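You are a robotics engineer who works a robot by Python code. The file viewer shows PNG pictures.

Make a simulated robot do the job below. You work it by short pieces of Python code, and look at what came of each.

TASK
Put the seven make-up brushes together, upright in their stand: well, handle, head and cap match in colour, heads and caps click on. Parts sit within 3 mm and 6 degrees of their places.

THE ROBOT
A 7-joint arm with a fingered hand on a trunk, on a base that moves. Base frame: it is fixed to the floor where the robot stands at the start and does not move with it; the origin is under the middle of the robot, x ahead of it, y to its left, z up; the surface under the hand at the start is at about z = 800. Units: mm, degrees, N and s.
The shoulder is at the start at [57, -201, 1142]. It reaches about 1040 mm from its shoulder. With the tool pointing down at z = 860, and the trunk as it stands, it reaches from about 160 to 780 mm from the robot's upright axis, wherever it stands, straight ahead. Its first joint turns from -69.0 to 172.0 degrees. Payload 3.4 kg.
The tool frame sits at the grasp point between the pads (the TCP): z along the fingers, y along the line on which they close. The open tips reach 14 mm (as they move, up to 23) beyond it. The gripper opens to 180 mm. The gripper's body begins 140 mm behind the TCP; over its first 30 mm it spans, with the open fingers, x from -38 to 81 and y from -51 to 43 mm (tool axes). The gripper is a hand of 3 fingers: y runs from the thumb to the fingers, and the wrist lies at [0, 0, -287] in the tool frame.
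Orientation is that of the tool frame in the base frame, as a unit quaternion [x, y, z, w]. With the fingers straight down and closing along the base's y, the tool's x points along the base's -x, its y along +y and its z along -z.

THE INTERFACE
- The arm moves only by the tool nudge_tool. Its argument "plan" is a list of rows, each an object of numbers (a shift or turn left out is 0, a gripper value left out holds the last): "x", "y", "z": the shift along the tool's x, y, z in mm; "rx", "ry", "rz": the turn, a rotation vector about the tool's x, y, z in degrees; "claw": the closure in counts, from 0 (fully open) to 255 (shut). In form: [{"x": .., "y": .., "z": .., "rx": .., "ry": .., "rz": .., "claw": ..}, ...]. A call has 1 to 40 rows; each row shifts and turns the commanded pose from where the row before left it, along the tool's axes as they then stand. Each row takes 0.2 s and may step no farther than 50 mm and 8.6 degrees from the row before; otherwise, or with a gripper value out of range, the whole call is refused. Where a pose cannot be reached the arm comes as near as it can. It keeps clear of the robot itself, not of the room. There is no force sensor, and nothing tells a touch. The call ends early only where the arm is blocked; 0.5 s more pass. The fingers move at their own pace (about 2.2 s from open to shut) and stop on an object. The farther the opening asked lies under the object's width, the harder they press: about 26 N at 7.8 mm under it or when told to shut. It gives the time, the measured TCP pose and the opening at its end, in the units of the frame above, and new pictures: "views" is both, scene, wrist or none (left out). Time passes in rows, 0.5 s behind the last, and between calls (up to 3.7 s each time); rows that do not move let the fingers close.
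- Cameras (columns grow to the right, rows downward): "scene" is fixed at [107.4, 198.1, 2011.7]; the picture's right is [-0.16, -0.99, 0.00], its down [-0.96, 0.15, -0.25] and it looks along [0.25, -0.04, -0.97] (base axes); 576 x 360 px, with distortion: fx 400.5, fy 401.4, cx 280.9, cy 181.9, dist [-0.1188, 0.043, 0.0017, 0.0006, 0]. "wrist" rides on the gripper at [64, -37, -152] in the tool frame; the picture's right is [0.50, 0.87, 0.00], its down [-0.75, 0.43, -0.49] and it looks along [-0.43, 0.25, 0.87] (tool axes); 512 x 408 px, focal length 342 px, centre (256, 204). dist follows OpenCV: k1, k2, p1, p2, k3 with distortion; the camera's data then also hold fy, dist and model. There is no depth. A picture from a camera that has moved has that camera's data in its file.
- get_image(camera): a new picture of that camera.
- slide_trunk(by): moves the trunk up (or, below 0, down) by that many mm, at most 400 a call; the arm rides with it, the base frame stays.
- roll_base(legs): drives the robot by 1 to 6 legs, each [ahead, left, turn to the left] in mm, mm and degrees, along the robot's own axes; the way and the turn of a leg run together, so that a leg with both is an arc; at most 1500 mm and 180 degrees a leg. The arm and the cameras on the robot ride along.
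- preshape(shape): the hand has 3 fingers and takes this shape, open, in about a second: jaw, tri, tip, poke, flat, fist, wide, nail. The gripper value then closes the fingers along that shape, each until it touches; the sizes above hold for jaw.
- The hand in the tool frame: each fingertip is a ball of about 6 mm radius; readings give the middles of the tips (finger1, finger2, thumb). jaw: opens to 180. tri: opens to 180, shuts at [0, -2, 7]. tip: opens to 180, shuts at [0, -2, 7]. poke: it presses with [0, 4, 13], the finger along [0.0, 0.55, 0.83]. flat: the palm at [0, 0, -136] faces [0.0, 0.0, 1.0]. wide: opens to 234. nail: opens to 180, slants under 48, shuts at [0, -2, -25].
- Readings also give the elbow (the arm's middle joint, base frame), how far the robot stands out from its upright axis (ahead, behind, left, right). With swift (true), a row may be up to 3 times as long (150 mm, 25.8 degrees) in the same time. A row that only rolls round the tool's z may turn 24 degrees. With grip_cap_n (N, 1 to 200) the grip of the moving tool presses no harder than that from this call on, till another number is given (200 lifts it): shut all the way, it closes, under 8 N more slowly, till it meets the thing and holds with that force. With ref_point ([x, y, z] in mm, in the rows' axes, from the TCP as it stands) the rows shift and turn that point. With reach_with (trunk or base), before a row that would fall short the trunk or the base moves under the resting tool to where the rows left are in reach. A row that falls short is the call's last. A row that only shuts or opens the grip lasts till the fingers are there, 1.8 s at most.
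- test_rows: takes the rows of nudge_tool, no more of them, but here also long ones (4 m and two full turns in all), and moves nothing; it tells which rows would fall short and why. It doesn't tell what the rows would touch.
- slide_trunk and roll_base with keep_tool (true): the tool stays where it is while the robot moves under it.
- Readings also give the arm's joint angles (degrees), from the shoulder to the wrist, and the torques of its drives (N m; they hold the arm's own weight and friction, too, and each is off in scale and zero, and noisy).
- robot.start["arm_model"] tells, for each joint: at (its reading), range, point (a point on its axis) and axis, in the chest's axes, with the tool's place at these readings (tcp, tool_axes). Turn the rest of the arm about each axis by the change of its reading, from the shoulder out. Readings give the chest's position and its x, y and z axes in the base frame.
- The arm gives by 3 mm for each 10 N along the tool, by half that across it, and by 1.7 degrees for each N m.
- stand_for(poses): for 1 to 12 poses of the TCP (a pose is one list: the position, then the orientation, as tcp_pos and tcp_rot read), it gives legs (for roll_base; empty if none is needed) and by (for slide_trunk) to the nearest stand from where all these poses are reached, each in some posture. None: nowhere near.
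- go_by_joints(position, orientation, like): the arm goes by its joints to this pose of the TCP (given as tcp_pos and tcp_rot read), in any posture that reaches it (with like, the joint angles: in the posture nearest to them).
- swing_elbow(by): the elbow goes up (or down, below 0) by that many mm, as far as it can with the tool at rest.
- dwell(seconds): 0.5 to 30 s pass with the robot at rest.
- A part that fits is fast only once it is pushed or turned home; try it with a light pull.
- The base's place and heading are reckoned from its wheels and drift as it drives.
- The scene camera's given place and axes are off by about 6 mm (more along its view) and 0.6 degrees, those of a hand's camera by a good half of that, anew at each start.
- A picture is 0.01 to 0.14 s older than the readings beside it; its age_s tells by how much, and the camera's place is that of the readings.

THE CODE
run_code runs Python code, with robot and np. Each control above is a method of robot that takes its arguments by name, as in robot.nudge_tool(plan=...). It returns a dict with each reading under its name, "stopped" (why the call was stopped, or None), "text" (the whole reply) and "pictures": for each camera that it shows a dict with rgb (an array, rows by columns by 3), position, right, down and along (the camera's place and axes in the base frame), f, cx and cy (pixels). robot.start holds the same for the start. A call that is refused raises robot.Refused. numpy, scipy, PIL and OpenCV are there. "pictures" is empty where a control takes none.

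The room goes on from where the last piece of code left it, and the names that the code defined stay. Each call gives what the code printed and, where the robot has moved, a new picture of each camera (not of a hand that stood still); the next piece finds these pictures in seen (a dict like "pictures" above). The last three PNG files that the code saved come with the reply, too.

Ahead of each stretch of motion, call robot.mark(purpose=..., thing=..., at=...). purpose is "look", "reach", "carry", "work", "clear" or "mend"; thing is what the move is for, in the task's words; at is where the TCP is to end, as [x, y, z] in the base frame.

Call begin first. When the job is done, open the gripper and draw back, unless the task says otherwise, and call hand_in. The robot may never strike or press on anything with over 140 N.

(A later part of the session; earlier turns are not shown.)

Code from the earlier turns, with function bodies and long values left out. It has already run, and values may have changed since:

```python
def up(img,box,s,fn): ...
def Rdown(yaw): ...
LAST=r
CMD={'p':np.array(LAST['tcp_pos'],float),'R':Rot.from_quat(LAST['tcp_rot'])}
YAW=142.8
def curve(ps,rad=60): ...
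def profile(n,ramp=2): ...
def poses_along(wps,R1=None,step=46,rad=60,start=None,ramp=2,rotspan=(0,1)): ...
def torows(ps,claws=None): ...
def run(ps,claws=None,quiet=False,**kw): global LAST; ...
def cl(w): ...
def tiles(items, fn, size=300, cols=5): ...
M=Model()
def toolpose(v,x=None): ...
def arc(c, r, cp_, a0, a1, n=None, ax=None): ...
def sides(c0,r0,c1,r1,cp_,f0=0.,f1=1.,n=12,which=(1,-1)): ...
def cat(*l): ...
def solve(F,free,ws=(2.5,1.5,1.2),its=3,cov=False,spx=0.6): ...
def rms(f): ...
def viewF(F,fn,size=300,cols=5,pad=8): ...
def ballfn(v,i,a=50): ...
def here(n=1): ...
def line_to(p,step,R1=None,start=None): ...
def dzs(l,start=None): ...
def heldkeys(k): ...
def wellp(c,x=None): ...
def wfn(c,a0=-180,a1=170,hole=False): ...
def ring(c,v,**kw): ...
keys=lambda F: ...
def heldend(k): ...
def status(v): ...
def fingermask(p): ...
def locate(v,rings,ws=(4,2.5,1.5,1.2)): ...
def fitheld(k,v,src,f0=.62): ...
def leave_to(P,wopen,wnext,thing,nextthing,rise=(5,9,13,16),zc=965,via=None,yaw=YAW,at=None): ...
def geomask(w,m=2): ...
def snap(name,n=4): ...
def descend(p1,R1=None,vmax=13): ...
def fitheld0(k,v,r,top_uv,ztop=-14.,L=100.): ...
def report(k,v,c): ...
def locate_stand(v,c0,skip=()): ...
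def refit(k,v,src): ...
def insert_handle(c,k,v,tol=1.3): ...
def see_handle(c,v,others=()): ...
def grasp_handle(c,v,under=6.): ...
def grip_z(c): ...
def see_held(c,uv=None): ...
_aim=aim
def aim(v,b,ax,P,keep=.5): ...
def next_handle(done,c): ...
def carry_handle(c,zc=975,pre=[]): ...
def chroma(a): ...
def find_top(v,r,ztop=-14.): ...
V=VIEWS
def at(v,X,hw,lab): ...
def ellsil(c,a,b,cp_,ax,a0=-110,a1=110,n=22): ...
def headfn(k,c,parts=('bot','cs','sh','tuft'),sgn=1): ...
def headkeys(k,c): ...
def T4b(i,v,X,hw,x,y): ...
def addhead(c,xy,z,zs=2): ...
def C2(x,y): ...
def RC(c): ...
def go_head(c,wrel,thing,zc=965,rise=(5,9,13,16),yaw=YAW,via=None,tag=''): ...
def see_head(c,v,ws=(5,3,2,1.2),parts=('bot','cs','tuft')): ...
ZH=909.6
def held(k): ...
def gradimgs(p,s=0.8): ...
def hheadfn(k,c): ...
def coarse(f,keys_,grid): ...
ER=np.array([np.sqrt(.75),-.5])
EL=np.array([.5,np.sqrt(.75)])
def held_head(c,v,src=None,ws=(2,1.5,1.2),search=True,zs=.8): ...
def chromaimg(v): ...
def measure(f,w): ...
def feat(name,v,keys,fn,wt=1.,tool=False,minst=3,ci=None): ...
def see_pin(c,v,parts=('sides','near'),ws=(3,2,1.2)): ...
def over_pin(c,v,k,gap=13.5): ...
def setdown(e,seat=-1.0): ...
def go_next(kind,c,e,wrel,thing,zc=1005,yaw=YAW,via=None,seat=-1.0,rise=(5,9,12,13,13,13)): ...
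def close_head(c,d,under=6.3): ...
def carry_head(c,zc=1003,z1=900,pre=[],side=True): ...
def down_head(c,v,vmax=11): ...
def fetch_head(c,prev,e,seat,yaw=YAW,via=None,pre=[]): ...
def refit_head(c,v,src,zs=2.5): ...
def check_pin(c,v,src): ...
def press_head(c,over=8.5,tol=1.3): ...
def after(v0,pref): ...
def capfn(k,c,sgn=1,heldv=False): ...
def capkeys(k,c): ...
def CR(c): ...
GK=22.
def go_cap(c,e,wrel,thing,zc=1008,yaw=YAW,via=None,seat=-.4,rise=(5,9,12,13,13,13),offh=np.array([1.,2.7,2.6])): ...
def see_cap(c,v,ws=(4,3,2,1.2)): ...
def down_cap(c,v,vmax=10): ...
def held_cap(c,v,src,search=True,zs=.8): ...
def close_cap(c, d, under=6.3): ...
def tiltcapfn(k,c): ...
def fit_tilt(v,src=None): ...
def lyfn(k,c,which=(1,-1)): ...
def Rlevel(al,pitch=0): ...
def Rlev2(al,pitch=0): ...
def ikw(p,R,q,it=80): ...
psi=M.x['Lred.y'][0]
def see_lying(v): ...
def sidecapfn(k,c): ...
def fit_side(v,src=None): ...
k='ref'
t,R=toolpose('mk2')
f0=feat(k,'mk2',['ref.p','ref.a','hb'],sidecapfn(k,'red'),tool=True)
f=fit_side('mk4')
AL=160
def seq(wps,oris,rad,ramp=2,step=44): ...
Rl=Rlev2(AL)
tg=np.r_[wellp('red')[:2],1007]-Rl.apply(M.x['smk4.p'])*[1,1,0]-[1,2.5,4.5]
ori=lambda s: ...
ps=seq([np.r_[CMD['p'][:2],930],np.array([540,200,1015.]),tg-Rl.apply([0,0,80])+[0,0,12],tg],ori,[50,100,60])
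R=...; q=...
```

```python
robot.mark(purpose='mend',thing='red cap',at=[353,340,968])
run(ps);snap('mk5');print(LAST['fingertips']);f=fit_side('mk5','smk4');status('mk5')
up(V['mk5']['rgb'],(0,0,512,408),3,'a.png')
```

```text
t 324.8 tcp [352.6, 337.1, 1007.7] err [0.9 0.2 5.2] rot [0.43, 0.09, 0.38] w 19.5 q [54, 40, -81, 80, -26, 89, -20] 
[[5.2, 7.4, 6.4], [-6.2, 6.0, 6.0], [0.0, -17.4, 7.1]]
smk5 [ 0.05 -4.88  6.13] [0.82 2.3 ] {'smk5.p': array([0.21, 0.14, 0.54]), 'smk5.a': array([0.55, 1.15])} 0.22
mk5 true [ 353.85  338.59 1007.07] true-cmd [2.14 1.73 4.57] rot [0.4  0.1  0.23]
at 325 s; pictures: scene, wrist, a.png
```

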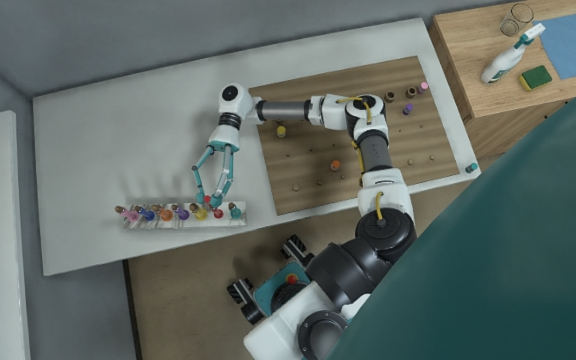

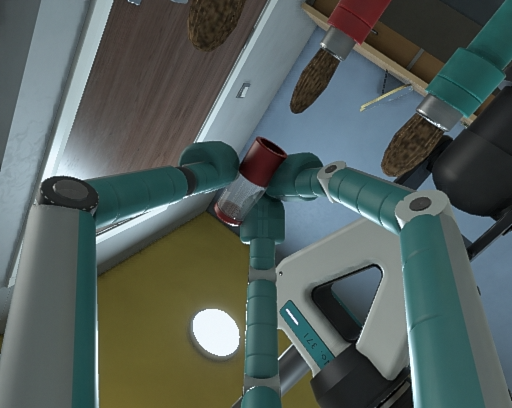

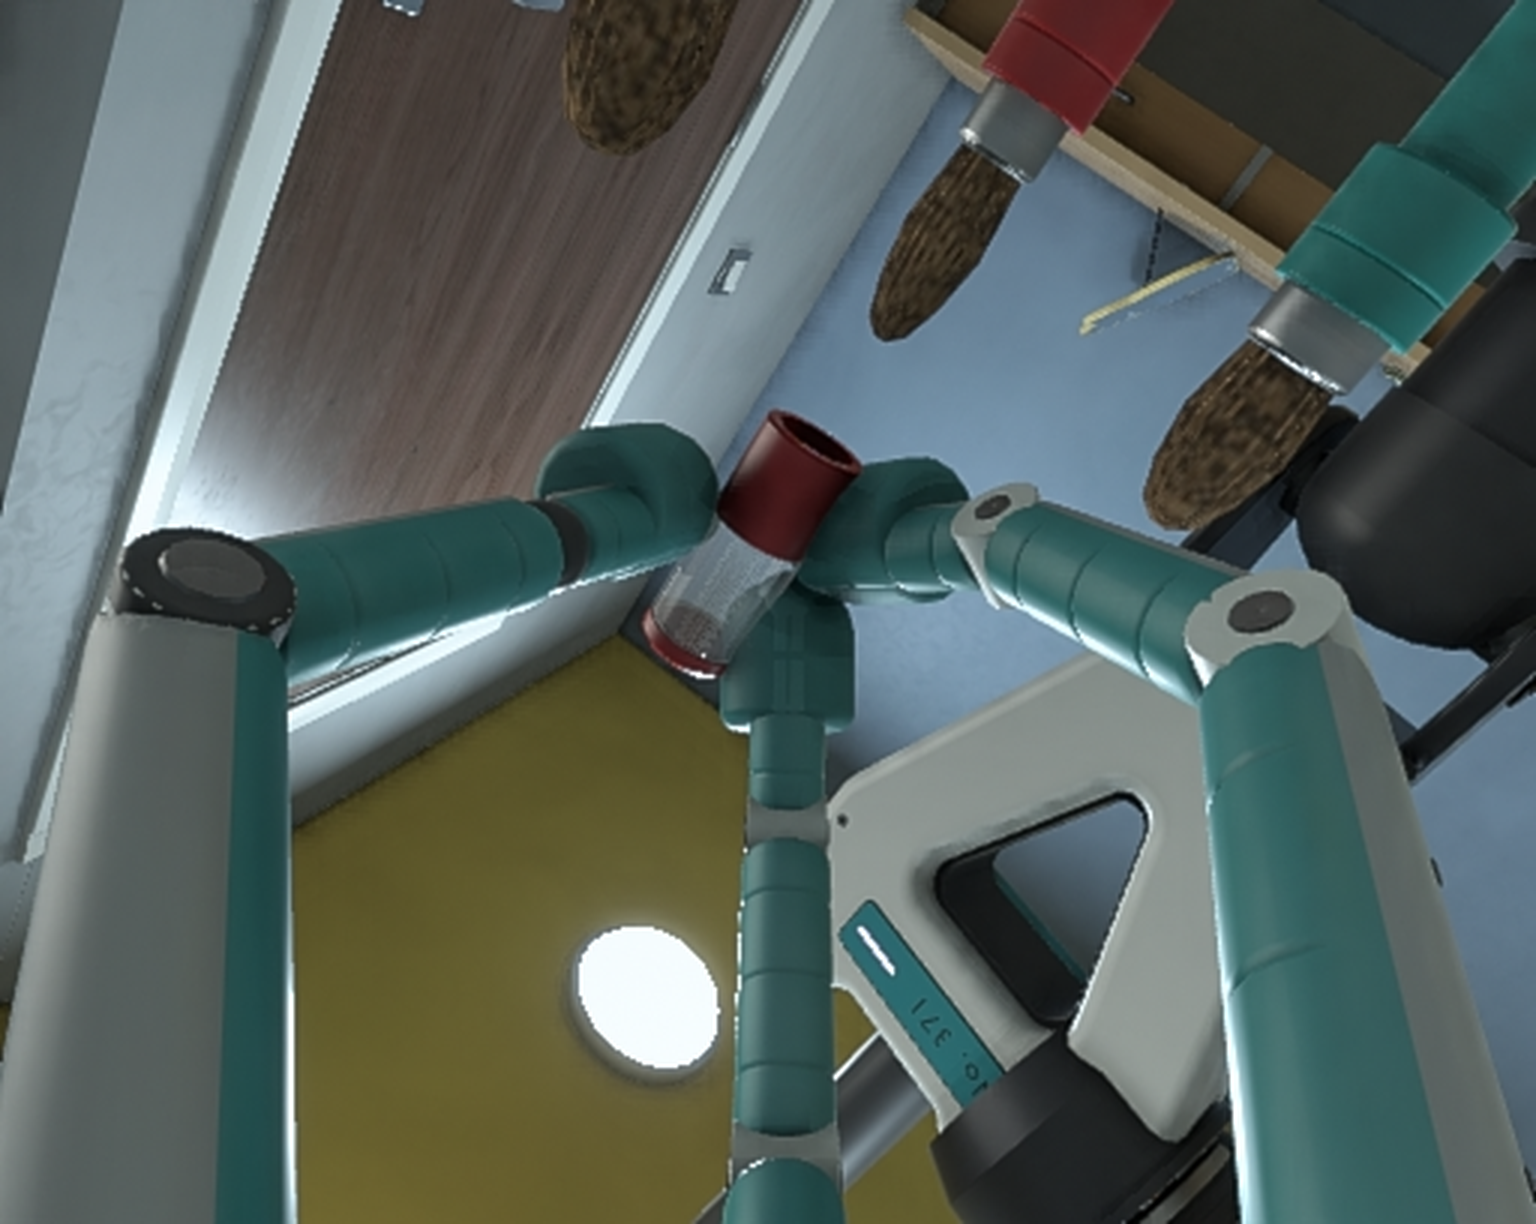

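```python
def brush(c,v,parts=('bot','cs','fb','tuft'),free=True,ws=(3,2,1.5,1.2)):
    k='B'+c
    if free or k+'.p' not in M.x: M.add(k+'.p',np.r_[wellp(c)[:2],ZH],[.8,.8,.3]);M.add(k+'.a',[0,0],.8)
    f=feat(k,v,headkeys(k,c),headfn(k,c,parts),ci=True)
    if free: solve([f],[k+'.p',k+'.a'],ws=ws)
    M.F.remove(f);return f
v='mk5';V[v]['mask']=geomask(22,3)
fr=brush('red','rredhead');locate_stand('rredhead','red');fr=brush('red','rredhead');print(M.x['Bred.p']-np.r_[wellp('red')[:2],ZH],M.x['Bred.a'])
F=[brush(c,v,('cs','tuft'),free=False) for c in('red','teal','yellow')];solve(F,['V'+v],ws=(4,3,2,1.5));print(M.x['V'+v],[rms(f) for f in F])
def mouth(k):
    ax=np.r_[1,M.x[k+'.a']/100];ax/=np.linalg.norm(ax);return M.x[k+'.p']+21.75*ax,ax
b,ax=mouth('smk5');t,R=toolpose(v);tip=M.x['Bred.p']+np.r_[M.x['Bred.a']/100,1]*57.5;print('mouth-tip',t+R@b-tip,R@ax)
viewF(F,'b.png',400,3)
p1,R1=_aim(v,b,ax,tip+[0,0,-8]);print(p1-CMD['p'])
run(descend(p1,R1,7));v='mk6';snap(v);V[v]['mask']=geomask(22,3);f=fit_side(v,'smk5');up(V[v]['rgb'],(128,0,512,272),3,'a.png')
```

```text
[ 0.03 -0.23 -0.06] [ 0.46 -0.28]
[-0.61  0.15  0.72 -0.03  0.02 -0.05] [0.23, 0.4, 0.78]
mouth-tip [ 0.4  -0.2  19.01] [-0.03  0.01 -1.  ]
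[ -0.98   0.34 -26.85]
t 326.1 tcp [351.2, 339.0, 980.4] err [0.5 1.8 4.7] rot [0.18, -0.01, 0.05] w 18.6 q [54, 39, -83, 77, -27, 88, -22] 
smk6 [ 0.28 -5.07  6.06] [ 1.03 -1.11] {'smk6.p': array([0.28, 0.15, 0.61]), 'smk6.a': array([0.54, 1.3 ])} 0.28
at 326 s; pictures: scene, wrist, b.png, a.png
```

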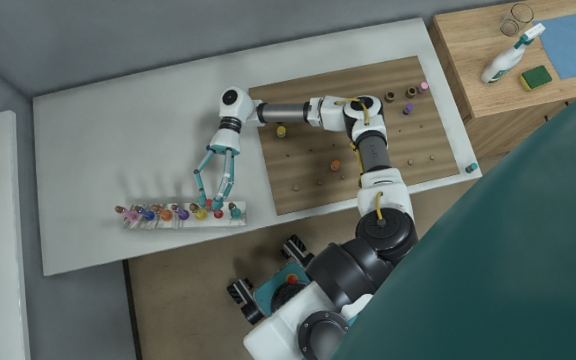

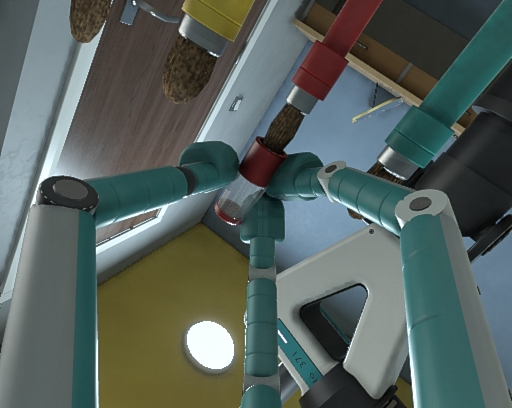

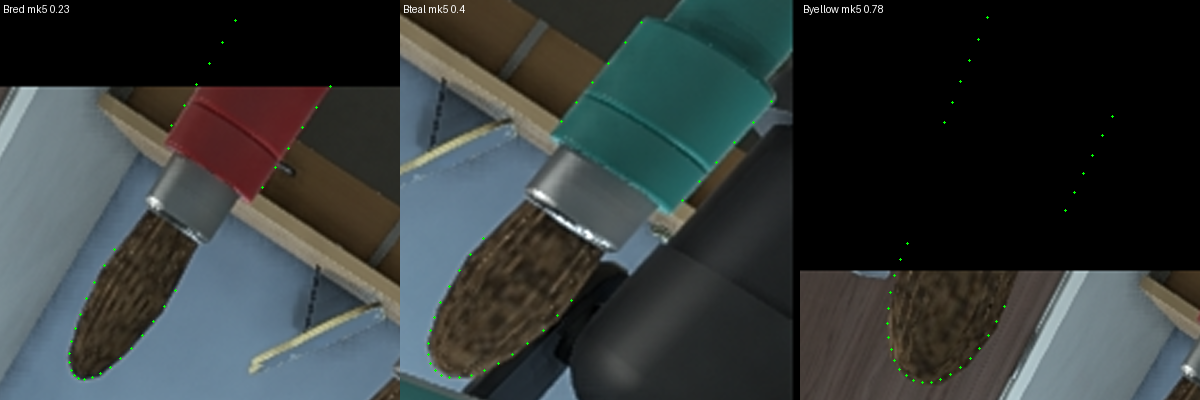

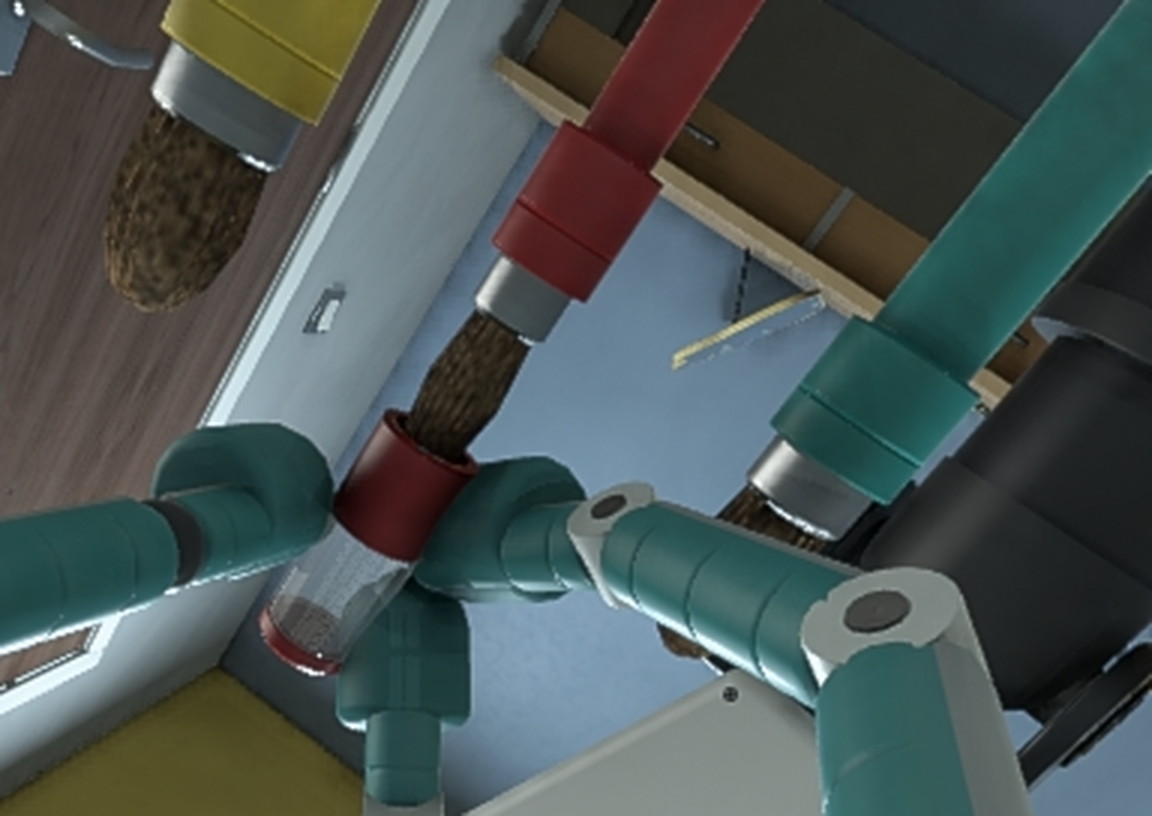

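```python
run(dzs([-3,-5,-5,-4,-3,-2.5,-2]));v='mk7';snap(v);V[v]['mask']=geomask(22,3);f=fit_side(v,'smk6');print(LAST['fingertips']);up(V[v]['rgb'],(160,40,400,260),4,'a.png')
```

```text
t 327.8 tcp [352.8, 339.3, 955.8] err [2.1 2.1 4.6] rot [0.1, 0.0, 0.13] w 18.6 q [52, 37, -83, 74, -28, 90, -25] 
smk7 [ 0.5  -5.11  5.89] [ 0.67 -3.59] {'smk7.p': array([0.29, 0.15, 0.63]), 'smk7.a': array([0.54, 1.29])} 0.31
[[6.9, 7.1, 5.1], [-6.2, 6.0, 6.0], [1.2, -17.3, 6.8]]
at 328 s; pictures: scene, wrist, a.png
```

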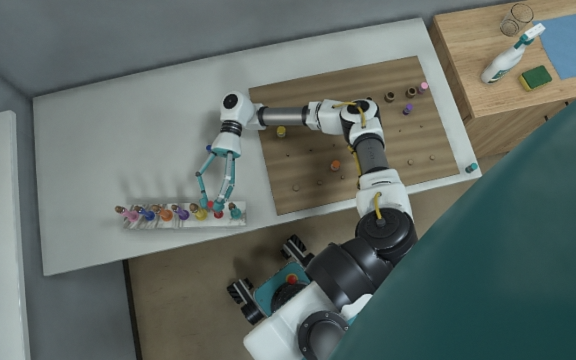

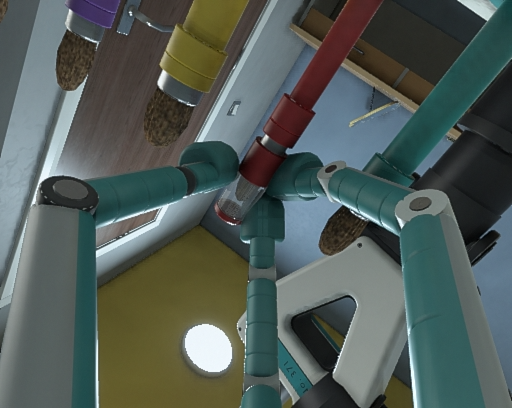

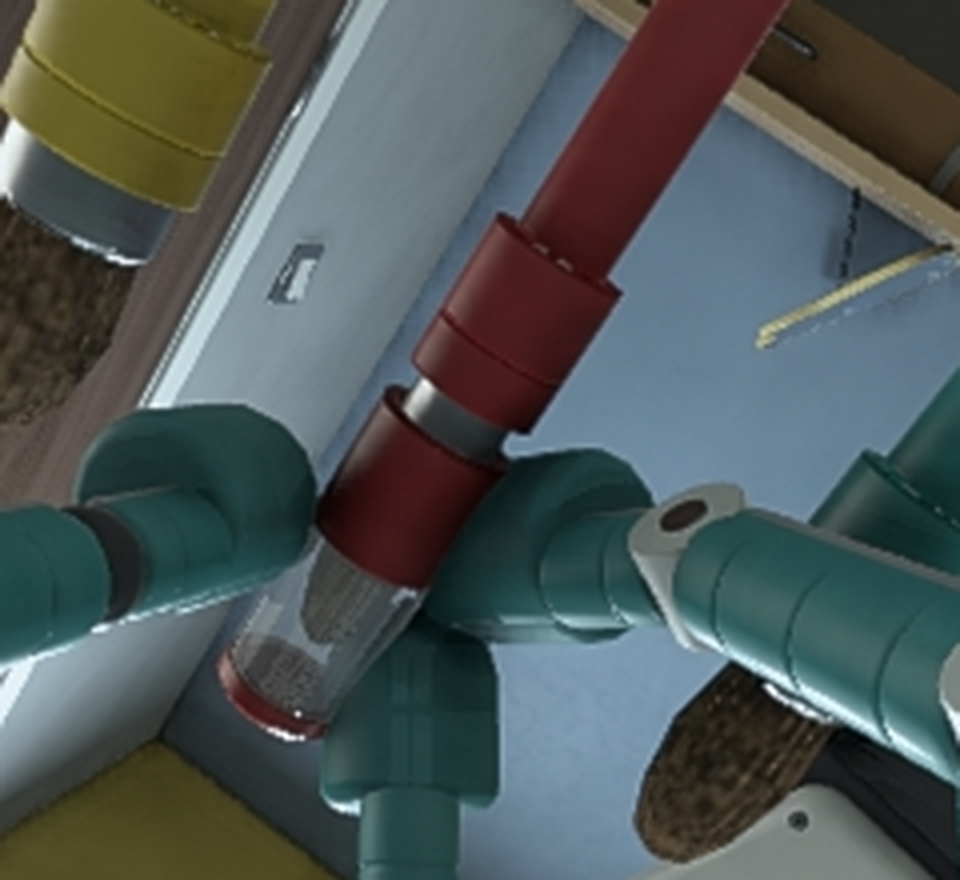

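```python
back=-CMD['R'].apply([0,0,1.])
q=(CMD['p']+[0,0,-1.5],CMD['R'])
ps=[q,q]+[(q[0]+back*d,q[1]) for d in(5,14,27,42)]
run(ps,{1:cl(44)});snap('mk8')
robot.mark(purpose='reach',thing='red cap',at=[348,346,952])
OFFS=np.array([1.2,2.3,5.])
tg=np.r_[wellp('red')[:2],1003]-OFFS
ori=lambda s:Rlev2(AL+(YAW-AL)*s,90*min(1,s/.9))
ps=seq([CMD['p']+back*18+[0,0,45],np.r_[tg[:2]+back[:2]*35,1025],tg],ori,[25,30])
t_=robot.test_rows(plan=torows(ps))['text'];print(len(ps),t_);assert t_.startswith('every')
run(ps,{2:cl(38)});v='mk9';snap(v);locate_stand(v,'red');status(v)
def cap_on(c,v,z0=ZH+19+3,zs=3,parts=True):
    k='O'+c;M.add(k+'.p',np.r_[wellp(c)[:2],z0],[1.5,1.5,zs]);M.add(k+'.a',[0,0],1.5)
    f=feat(k,v,capkeys(k,c),capfn(k,c),ci=True);sd=solve([f],[k+'.p',k+'.a'],ws=(3,2,1.5,1.2));M.F.remove(f)
    print(k,'base-seat',M.x[k+'.p']-np.r_[wellp(c)[:2],ZH+18.9],'lean',M.x[k+'.a'],rms(f),sd[k+'.p']);return f
f=cap_on('red',v);viewF([f],'a.png',700,1,pad=30);up(V['mk8']['rgb'],(160,40,400,260),3,'b.png')
```

```text
t 330.2 tcp [391.5, 323.8, 956.2] err [1.3 1.  5.4] rot [0.1, 0.0, 0.13] w 44.7 q [54, 37, -83, 67, -27, 96, -27] 
15 every row is in reach
fingertips at the last pose, as now bent (base frame): [[358.0, 320.0, 996.0], [320.0, 349.0, 996.0], [365.0, 368.0, 996.0]]
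t 333.5 tcp [347.1, 344.6, 1004.7] err [0.4 0.8 6.7] rot [0.25, 0.04, -0.25] w 38.3 q [101, 26, -97, 113, -84, 84, 63] 
mk9 true [ 348.51  345.75 1003.26] true-cmd [1.86 1.91 5.26] rot [ 0.3   0.05 -0.17]
Ored base-seat [ 0.29 -0.07  0.1 ] lean [-1.19 -0.3 ] 0.18 [0.42 0.14 1.07]
at 334 s; pictures: scene, wrist, a.png, b.png
```

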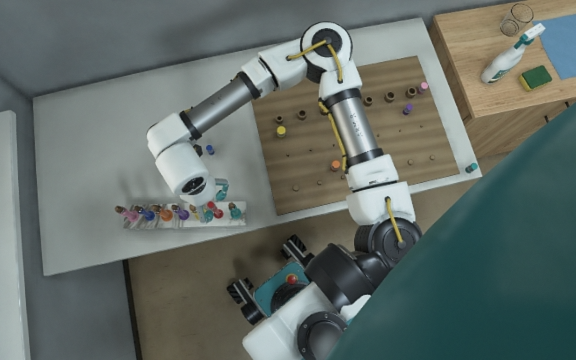

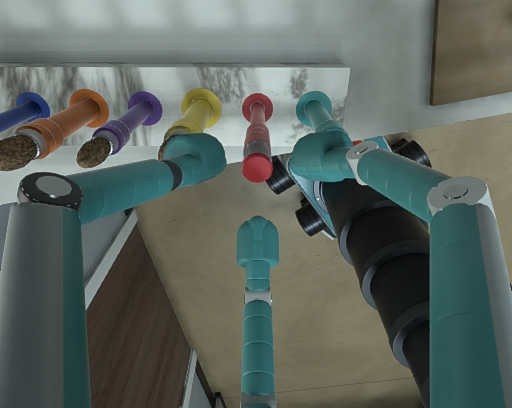

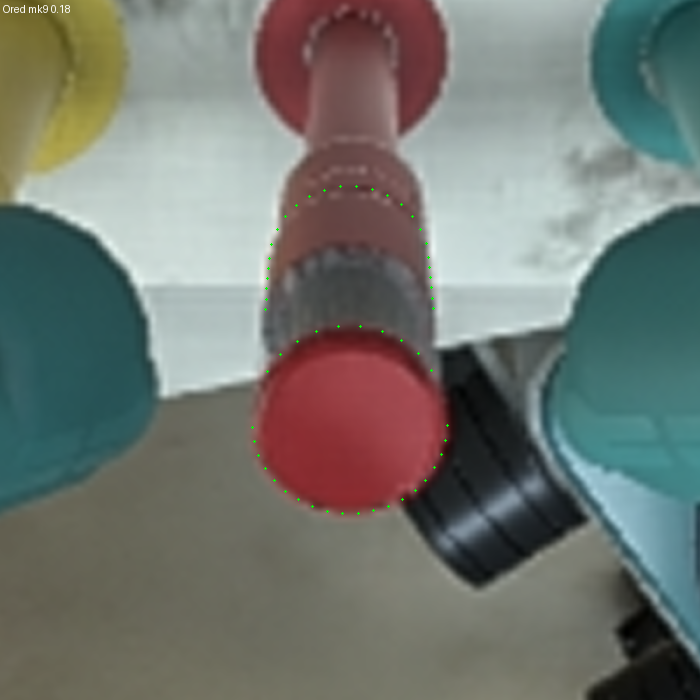

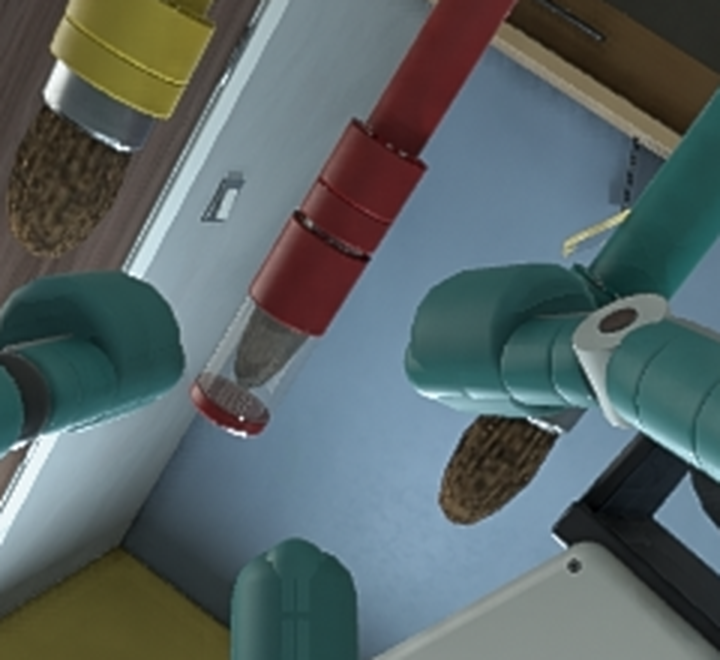

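```python
ZC=ZH+18.9
P=np.r_[wellp('red')[:2]+[0.0,-.1],ZC+1.5]
p1,R1=aim('mk9',np.array([0,0,GK]),np.array([0,0,1.]),P,keep=.85)
run(descend(p1,R1,9));v='mk10';snap(v);locate_stand(v,'red');status(v);f=cap_on('red',v,ZC+1.5,.3)
t,R=toolpose(v);d=R.T@(M.x['Ored.p']-t);print(d)
viewF([f],'a.png',600,1,pad=30)
```

```text
t 335.5 tcp [347.6, 346.3, 950.4] err [1.5 2.3 3.7] rot [0.16, -0.02, -0.1] w 38.3 q [96, 24, -100, 112, -89, 81, 64] 
mk10 true [348.2  346.53 951.39] true-cmd [2.07 2.48 4.65] rot [ 0.18 -0.01 -0.09]
Ored base-seat [ 0.53 -0.15  1.43] lean [-0.82 -0.04] 0.28 [0.22 0.11 0.29]
[ 0.43  0.28 21.46]
at 335 s; pictures: scene, wrist, a.png
```

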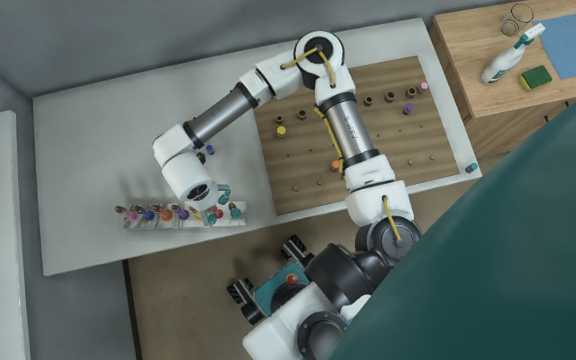

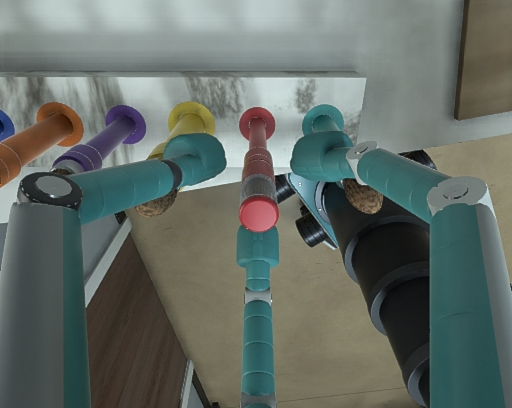

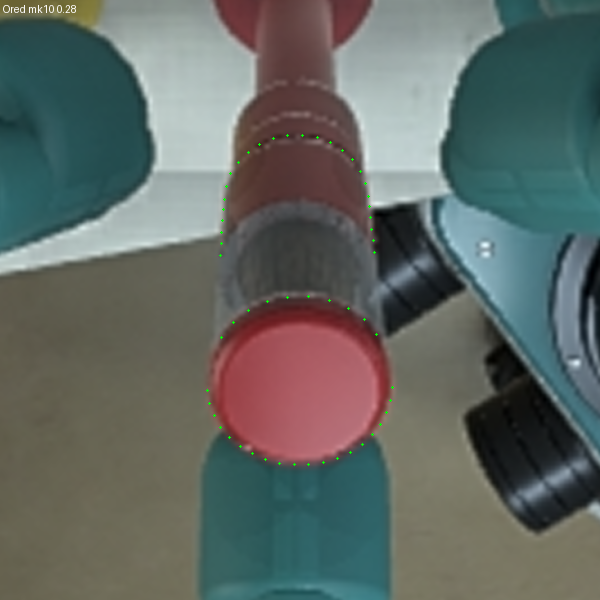

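```python
robot.mark(purpose='work',thing='red cap',at=[348,346,948])
run(here(),{0:255},grip_cap_n=10);print(LAST['fingertips']);v='mk11';snap(v);locate_stand(v,'red');status(v)
M.add('tmp.p',d-[0,0,.8]);M.add('tmp.a',[0,0]);f=held_cap('red',v,'tmp');viewF([f],'a.png',700,1,pad=35)
```

```text
t 337.1 tcp [347.8, 346.2, 950.5] err [1.7 2.2 3.8] rot [0.16, -0.02, -0.1] w 12.8 q [96, 25, -100, 112, -89, 81, 64] 
[[11.2, 7.5, 7.8], [-11.5, 6.4, 6.7], [0.2, -9.6, 6.3]]
mk11 true [348.44 346.39 951.47] true-cmd [2.31 2.35 4.73] rot [ 0.18 -0.02 -0.08]
hmk11 base [ 2.93  0.26 21.18] lean [ 4.36 -9.23] 0.28 [0.44 0.58 0.52]
at 337 s; pictures: scene, wrist, a.png
```

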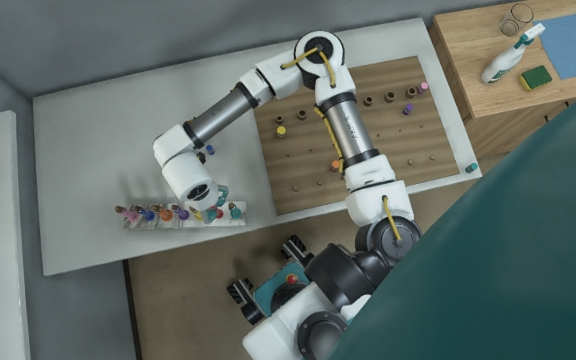

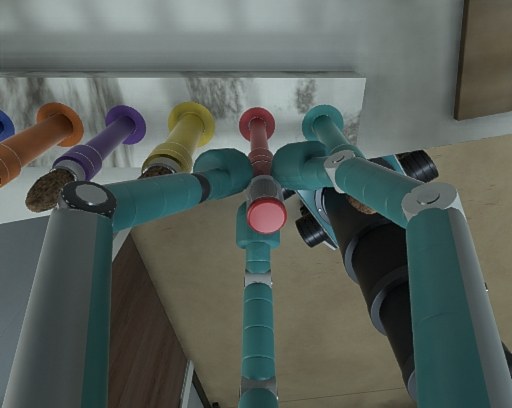

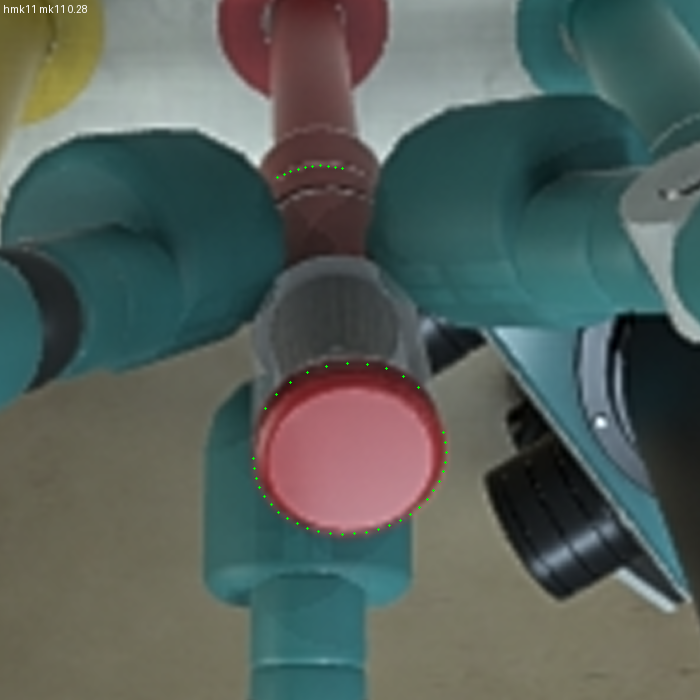

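```python
def cap_rel(c,v,src,zs=2.):
    """cap in the hand, from its top disc and the top of its band, which stay in sight"""
    k='h'+v;M.add(k+'.p',M.x[src+'.p'].copy(),[3,3,zs]);M.add(k+'.a',M.x[src+'.a'].copy(),5)
    def fn(x,cp_):
        p=x[k+'.p'];ax=-np.r_[x[k+'.a']/100,1];ax=ax/np.linalg.norm(ax);r,rt=x['C'+c];Hc=x['ch'][1]
        return cat(arc(p+ax*Hc,rt,cp_,-100,100,28,ax),arc(p+ax*(Hc-x['cd'][0]),r,cp_,125,235,10,ax),arc(p+ax*x['hb2'][0],r,cp_,140,220,14,ax),sides(p,r,p+ax*Hc,r,cp_,.55,.85,5))
    f=feat(k,v,[k+'.p',k+'.a'],fn,tool=True);f['nomask']=True
    g=[(np.r_[ER*a+EL*b,0],ER*e+EL*h) for a in np.arange(-3,3.1,.6) for b in np.arange(-3,3.1,.75) for e in np.arange(-6,6.1,1.5) for h in np.arange(-6,6.1,2)]
    coarse(f,[k+'.p',k+'.a'],g);sd=solve([f],[k+'.p',k+'.a'],ws=(2,1.5,1.2));M.F.remove(f);print(k,'base',M.x[k+'.p'],'lean',M.x[k+'.a'],rms(f),sd[k+'.p']);return f
M.add('hb2',[17.7],1)
def cap_err(c,v):
    b,ax=held('h'+v);t,R=toolpose(v);e=t+R@b-np.r_[wellp(c)[:2],ZC];print(v,'base-seat',e,'tilt%',100*(R@ax)[:2],'true-cmd',t-V[v]['cmd'][0]);return e
f0=cap_rel('red','mk10','tmp',.3);f1=cap_rel('red','mk11','tmp',.5);e=cap_err('red','mk11');q0_=np.array(LAST['joint torques'])
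s=(CMD['p']+np.r_[-.8*e[:2],-.5],CMD['R'])
run([s]+dzs([-1.5,-2,-2,-2,-1.5,0],s));v='mk12';snap(v);locate_stand(v,'red');f2=cap_rel('red',v,'hmk11');e=cap_err('red',v);print(LAST['fingertips'],np.array(LAST['joint torques'])-q0_)
viewF([f0,f1,f2],'a.png',560,3,pad=30)
```

```text
hmk10 base [-0.3   0.63 21.03] lean [-2.11  0.73] 0.3 [0.26 0.31 0.28]
hmk11 base [ 0.58  2.81 21.33] lean [-1.79 -2.66] 0.21 [0.3  0.3  0.38]
mk11 base-seat [-0.63 -2.39  1.64] tilt% [0.32 2.98] true-cmd [2.31 2.35 4.73]
t 338.7 tcp [347.3, 347.7, 948.0] err [ 0.7  1.7 10.8] rot [0.27, -0.06, -0.1] w 13.7 q [96, 24, -100, 112, -89, 81, 64] 
hmk12 base [ 0.89  3.53 20.46] lean [ 0.55 -1.34] 0.1 [0.3  0.31 0.52]
mk12 base-seat [-2.14 -0.93 -1.3 ] tilt% [1.4  0.72] true-cmd [ 0.48  2.61 10.43]
[[11.2, 7.5, 7.8], [-10.0, 7.2, 6.9], [0.4, -9.1, 6.1]] [-4.22 -0.67 -3.85 -0.7  -0.73 -0.05 -0.05]
at 339 s; pictures: scene, wrist, a.png
```

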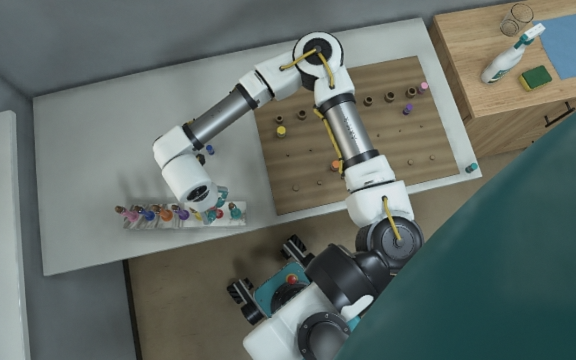

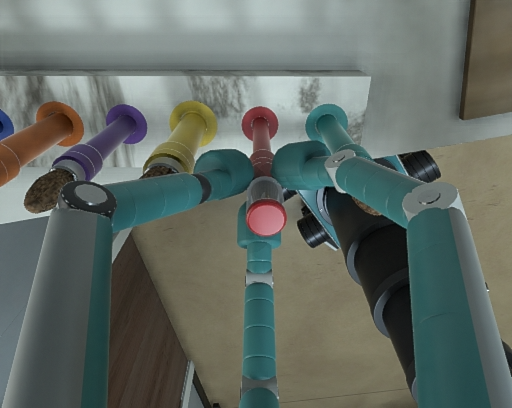

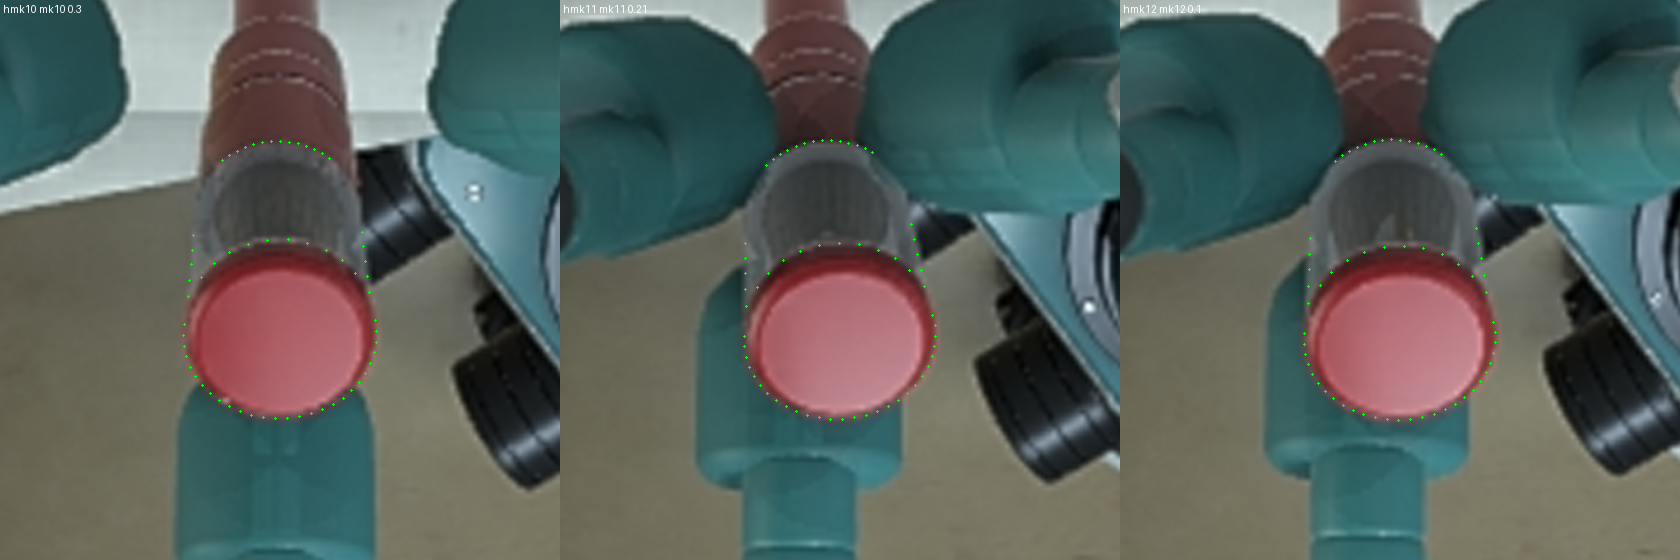

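```python
run(line_to(CMD['p']+[1.2,.5,5.7+11],5.5));v='mk13';snap(v);locate_stand(v,'red');f3=cap_rel('red',v,'hmk12');e=cap_err('red',v);print(LAST['fingertips'])
tiles([(V[a],(259,165),34,[],a) for a in('mk11','mk12','mk13')],'a.png',560,3)
```

```text
t 339.9 tcp [350.0, 348.2, 960.6] err [2.2 1.7 6.7] rot [0.16, -0.02, -0.1] w 14.1 q [97, 24, -100, 112, -88, 82, 63] 
hmk13 base [ 0.95  3.74 22.05] lean [-1.73 -1.13] 0.11 [0.33 0.32 0.54]
mk13 base-seat [ 0.01 -1.44  8.09] tilt% [-0.6   1.76] true-cmd [1.52 1.84 4.7 ]
[[12.8, 6.6, 6.8], [-9.7, 7.2, 6.0], [0.4, -9.1, 6.1]]
at 340 s; pictures: scene, wrist, a.png
```

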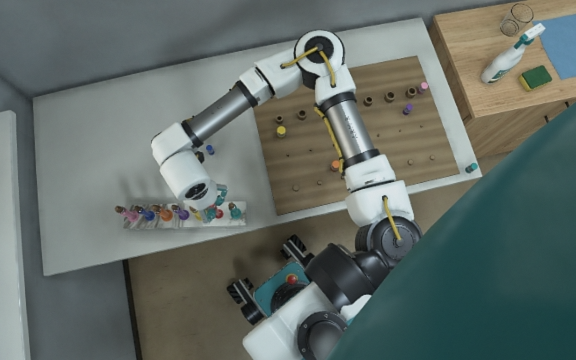

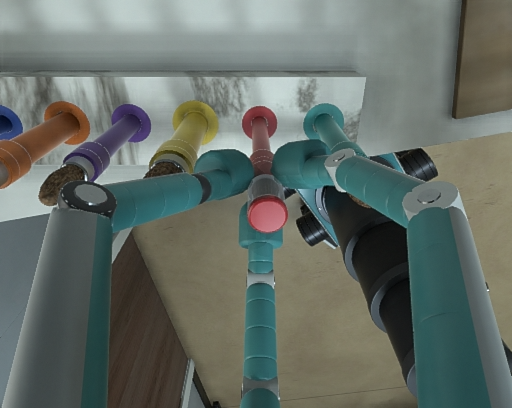

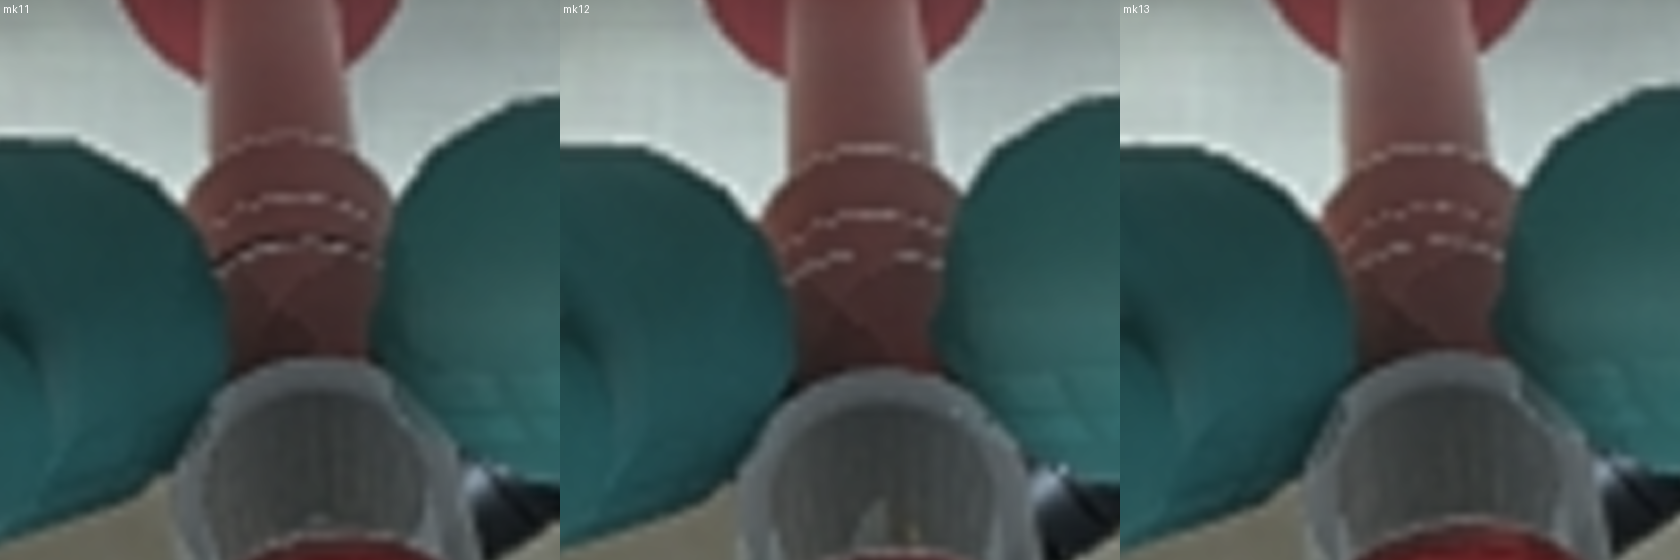

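```python
def close_cap(c,d):
    t,R=toolpose('bk'+c);M.add('ref.p',R.T@(M.x['K'+c+'.p']-t),[1,1,.4]);zz=R.T@[0,0,-1.];M.add('ref.a',100*zz[:2]/zz[2],.1);M.add('C'+c,M.x['C'+c],.2)
    f0=feat('ref','bk'+c,['ref.p','ref.a','C'+c],capfn('ref',c,-1,True),tool=True);solve([f0],['ref.p','C'+c],ws=(1.5,1.2));M.F.remove(f0);print('ref',M.x['ref.p'],M.x['C'+c],rms(f0))
    if np.hypot(*d[:2])>1.1 or abs(d[2])>2:
        q=(CMD['p']+.85*d,CMD['R']);ps=[q,q,q];cw={2:255}
    else: d=d*0;ps=here();cw={0:255}
    run(ps,cw,grip_cap_n=8);snap('gk'+c);print(LAST['fingertips'])
    M.add('tmp.p',R.T@(M.x['K'+c+'.p']-t-.85*d)-[0,0,.3]);M.add('tmp.a',[0,0])
    f=held_cap(c,'gk'+c,'tmp',zs=.5);return f
GK=20.5
RISE=(5,9,11,12,12)
v=go_cap('blue',e,2*CR('red')+22,'red cap',zc=1012,seat=-1.3,rise=RISE,offh=np.array([1.,2.5,4.5]));fa=see_cap('blue',v)
fb,d=down_cap('blue',v);fc=close_cap('blue',d);viewF([fa,fb,fc],'a.png',520,3,pad=18)
```

```text
t 344.0 tcp [347.6, 350.2, 998.2] err [-0.2  2.6  4.7] rot [0.16, -0.02, -0.1] w 40.9 q [100, 24, -97, 112, -84, 84, 63] 
t 346.5 tcp [557.2, 348.3, 872.6] err [0.6 1.1 5.8] rot [0.11, -0.04, 0.0] w 42.8 q [88, 31, -102, 83, -92, 76, 29] 
akblue true [557.61 349.65 872.32] true-cmd [0.96 2.45 5.56] rot [ 0.16 -0.05 -0.04]
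Kblue [557.98 349.61 799.4 ] in tool [ 0.38 -0.   72.92] 0.13 0.96
t 348.5 tcp [559.4, 349.6, 820.9] err [2.2 2.2 6.5] rot [0.41, -0.02, 0.0] w 42.8 q [84, 30, -104, 80, -93, 72, 28] 
bkblue true [559.12 350.47 820.44] true-cmd [1.93 3.08 6.06] rot [ 0.39  0.06 -0.08]
Kblue [557.69 350.08 799.57] in tool [-0.82  1.22 20.87] 0.15 0.68
ref [-0.78  1.22 20.97] [9.49 9.44] 0.17
t 350.9 tcp [558.0, 349.3, 821.6] err [1.8 2.1 7.5] rot [0.41, -0.02, 0.0] w 16.6 q [84, 30, -104, 80, -93, 72, 28] 
[[10.2, 5.8, 7.6], [-13.2, 8.0, 7.5], [0.0, -14.2, 6.4]]
hgkblue base [-1.75  0.41 19.77] lean [ 1.06 -1.25] 0.19 [0.42 0.52 0.38]
at 351 s; pictures: scene, wrist, a.png
```

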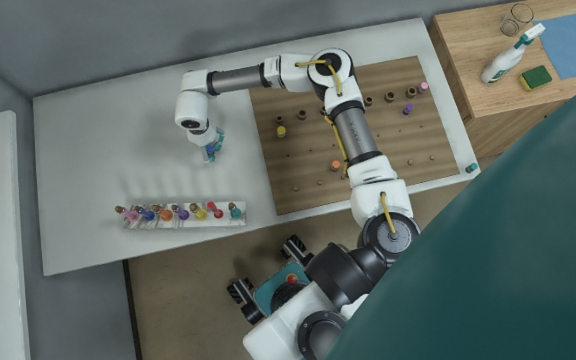

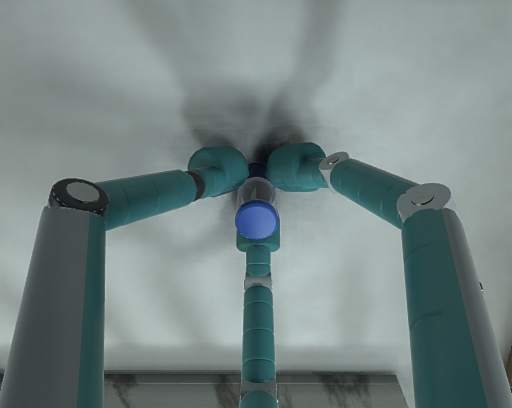

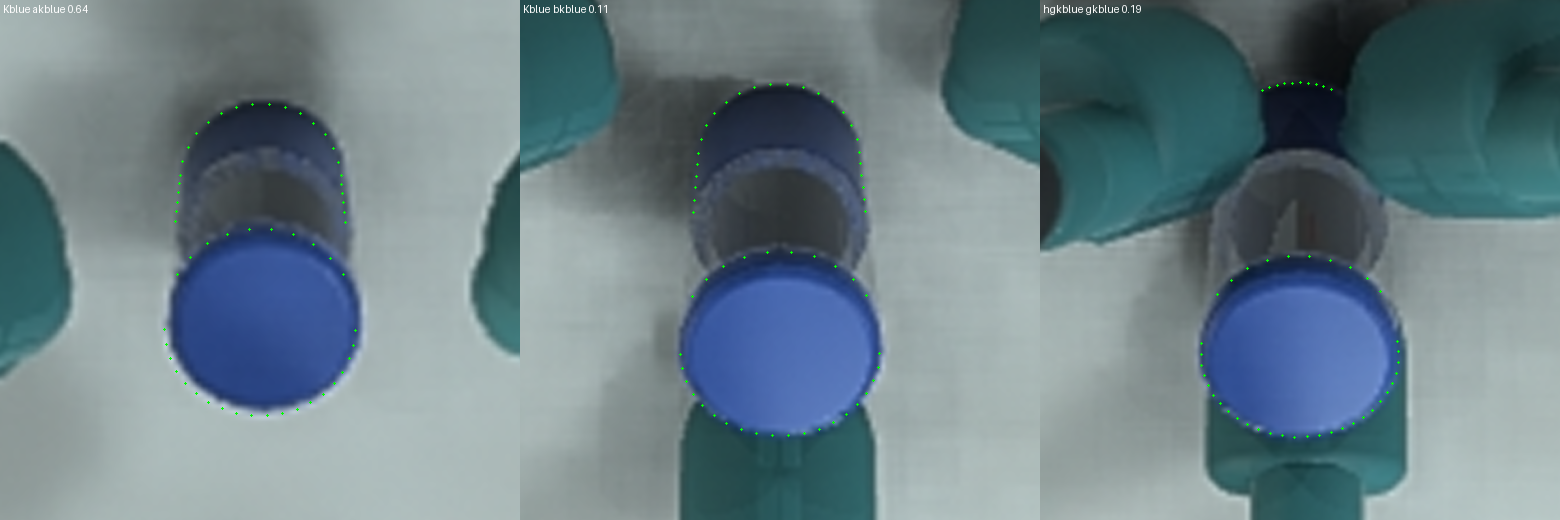

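```python
OFFM=np.array([1.3,2.4,5.5])
def carry_cap(c,zc=1014,z1=905,pre=[]):
    tips=np.array(LAST['fingertips']);ang=np.degrees(np.arctan2(*(tips[:,:2]-tips[:,:2].mean(0)).T[::-1]))
    assert np.abs(ang-[30,150,-90]).max()<16 and np.abs(M.x['hgk'+c+'.a']).max()<9,ang
    b,ax=held('hgk'+c);tg=np.r_[wellp(c)[:2],ZH+57.5+12+b[2]]-OFFM-Rdown(YAW).apply(b)*[1,1,0]
    via=pre+[np.r_[tg[0]+80,tg[1]-35,zc]]
    ps=dzs([4,9,14]);ps+=poses_along([np.r_[CMD['p'][:2],z1]]+via+[np.r_[tg[:2],zc],tg],Rdown(YAW),start=ps[-1],rad=[40]+[90]*len(via)+[30],rotspan=(.2,.9))
    t=robot.test_rows(plan=torows(ps))['text']
    if not t.startswith('every row'): print(t);raise RuntimeError('reach')
    robot.mark(purpose='carry',thing=c+' cap',at=np.r_[wellp(c)[:2],ZC+b[2]].round().tolist())
    run(ps);v='ck'+c;snap(v);locate_stand(v,c);status(v);print(LAST['fingertips']);f=cap_rel(c,v,'hgk'+c,zs=.5)
    g=brush(c,v,('bot','cs','fb'));print('head-well',M.x['B'+c+'.p']-np.r_[wellp(c)[:2],ZH],M.x['B'+c+'.a'],rms(g));return f,g
f,g=carry_cap('blue',z1=960);viewF([f,g],'a.png',650,2,pad=30)
```

```text
t 354.3 tcp [374.9, 551.0, 1000.3] err [0.7 1.8 6.9] rot [0.43, -0.15, -0.25] w 17.5 q [98, -1, -96, 71, -82, 86, 47] 
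ckblue true [ 375.15  551.39 1000.07] true-cmd [0.95 2.15 6.7 ] rot [ 0.46 -0.09 -0.14]
[[10.6, 6.1, 6.9], [-13.5, 7.2, 6.0], [0.0, -11.2, 5.7]]
hckblue base [-2.15  0.72 19.4 ] lean [-0.92 -0.18] 0.17 [0.28 0.33 0.37]
head-well [ 0.05 -0.61  0.02] [-0.31  0.  ] 0.2
at 354 s; pictures: scene, wrist, a.png
```

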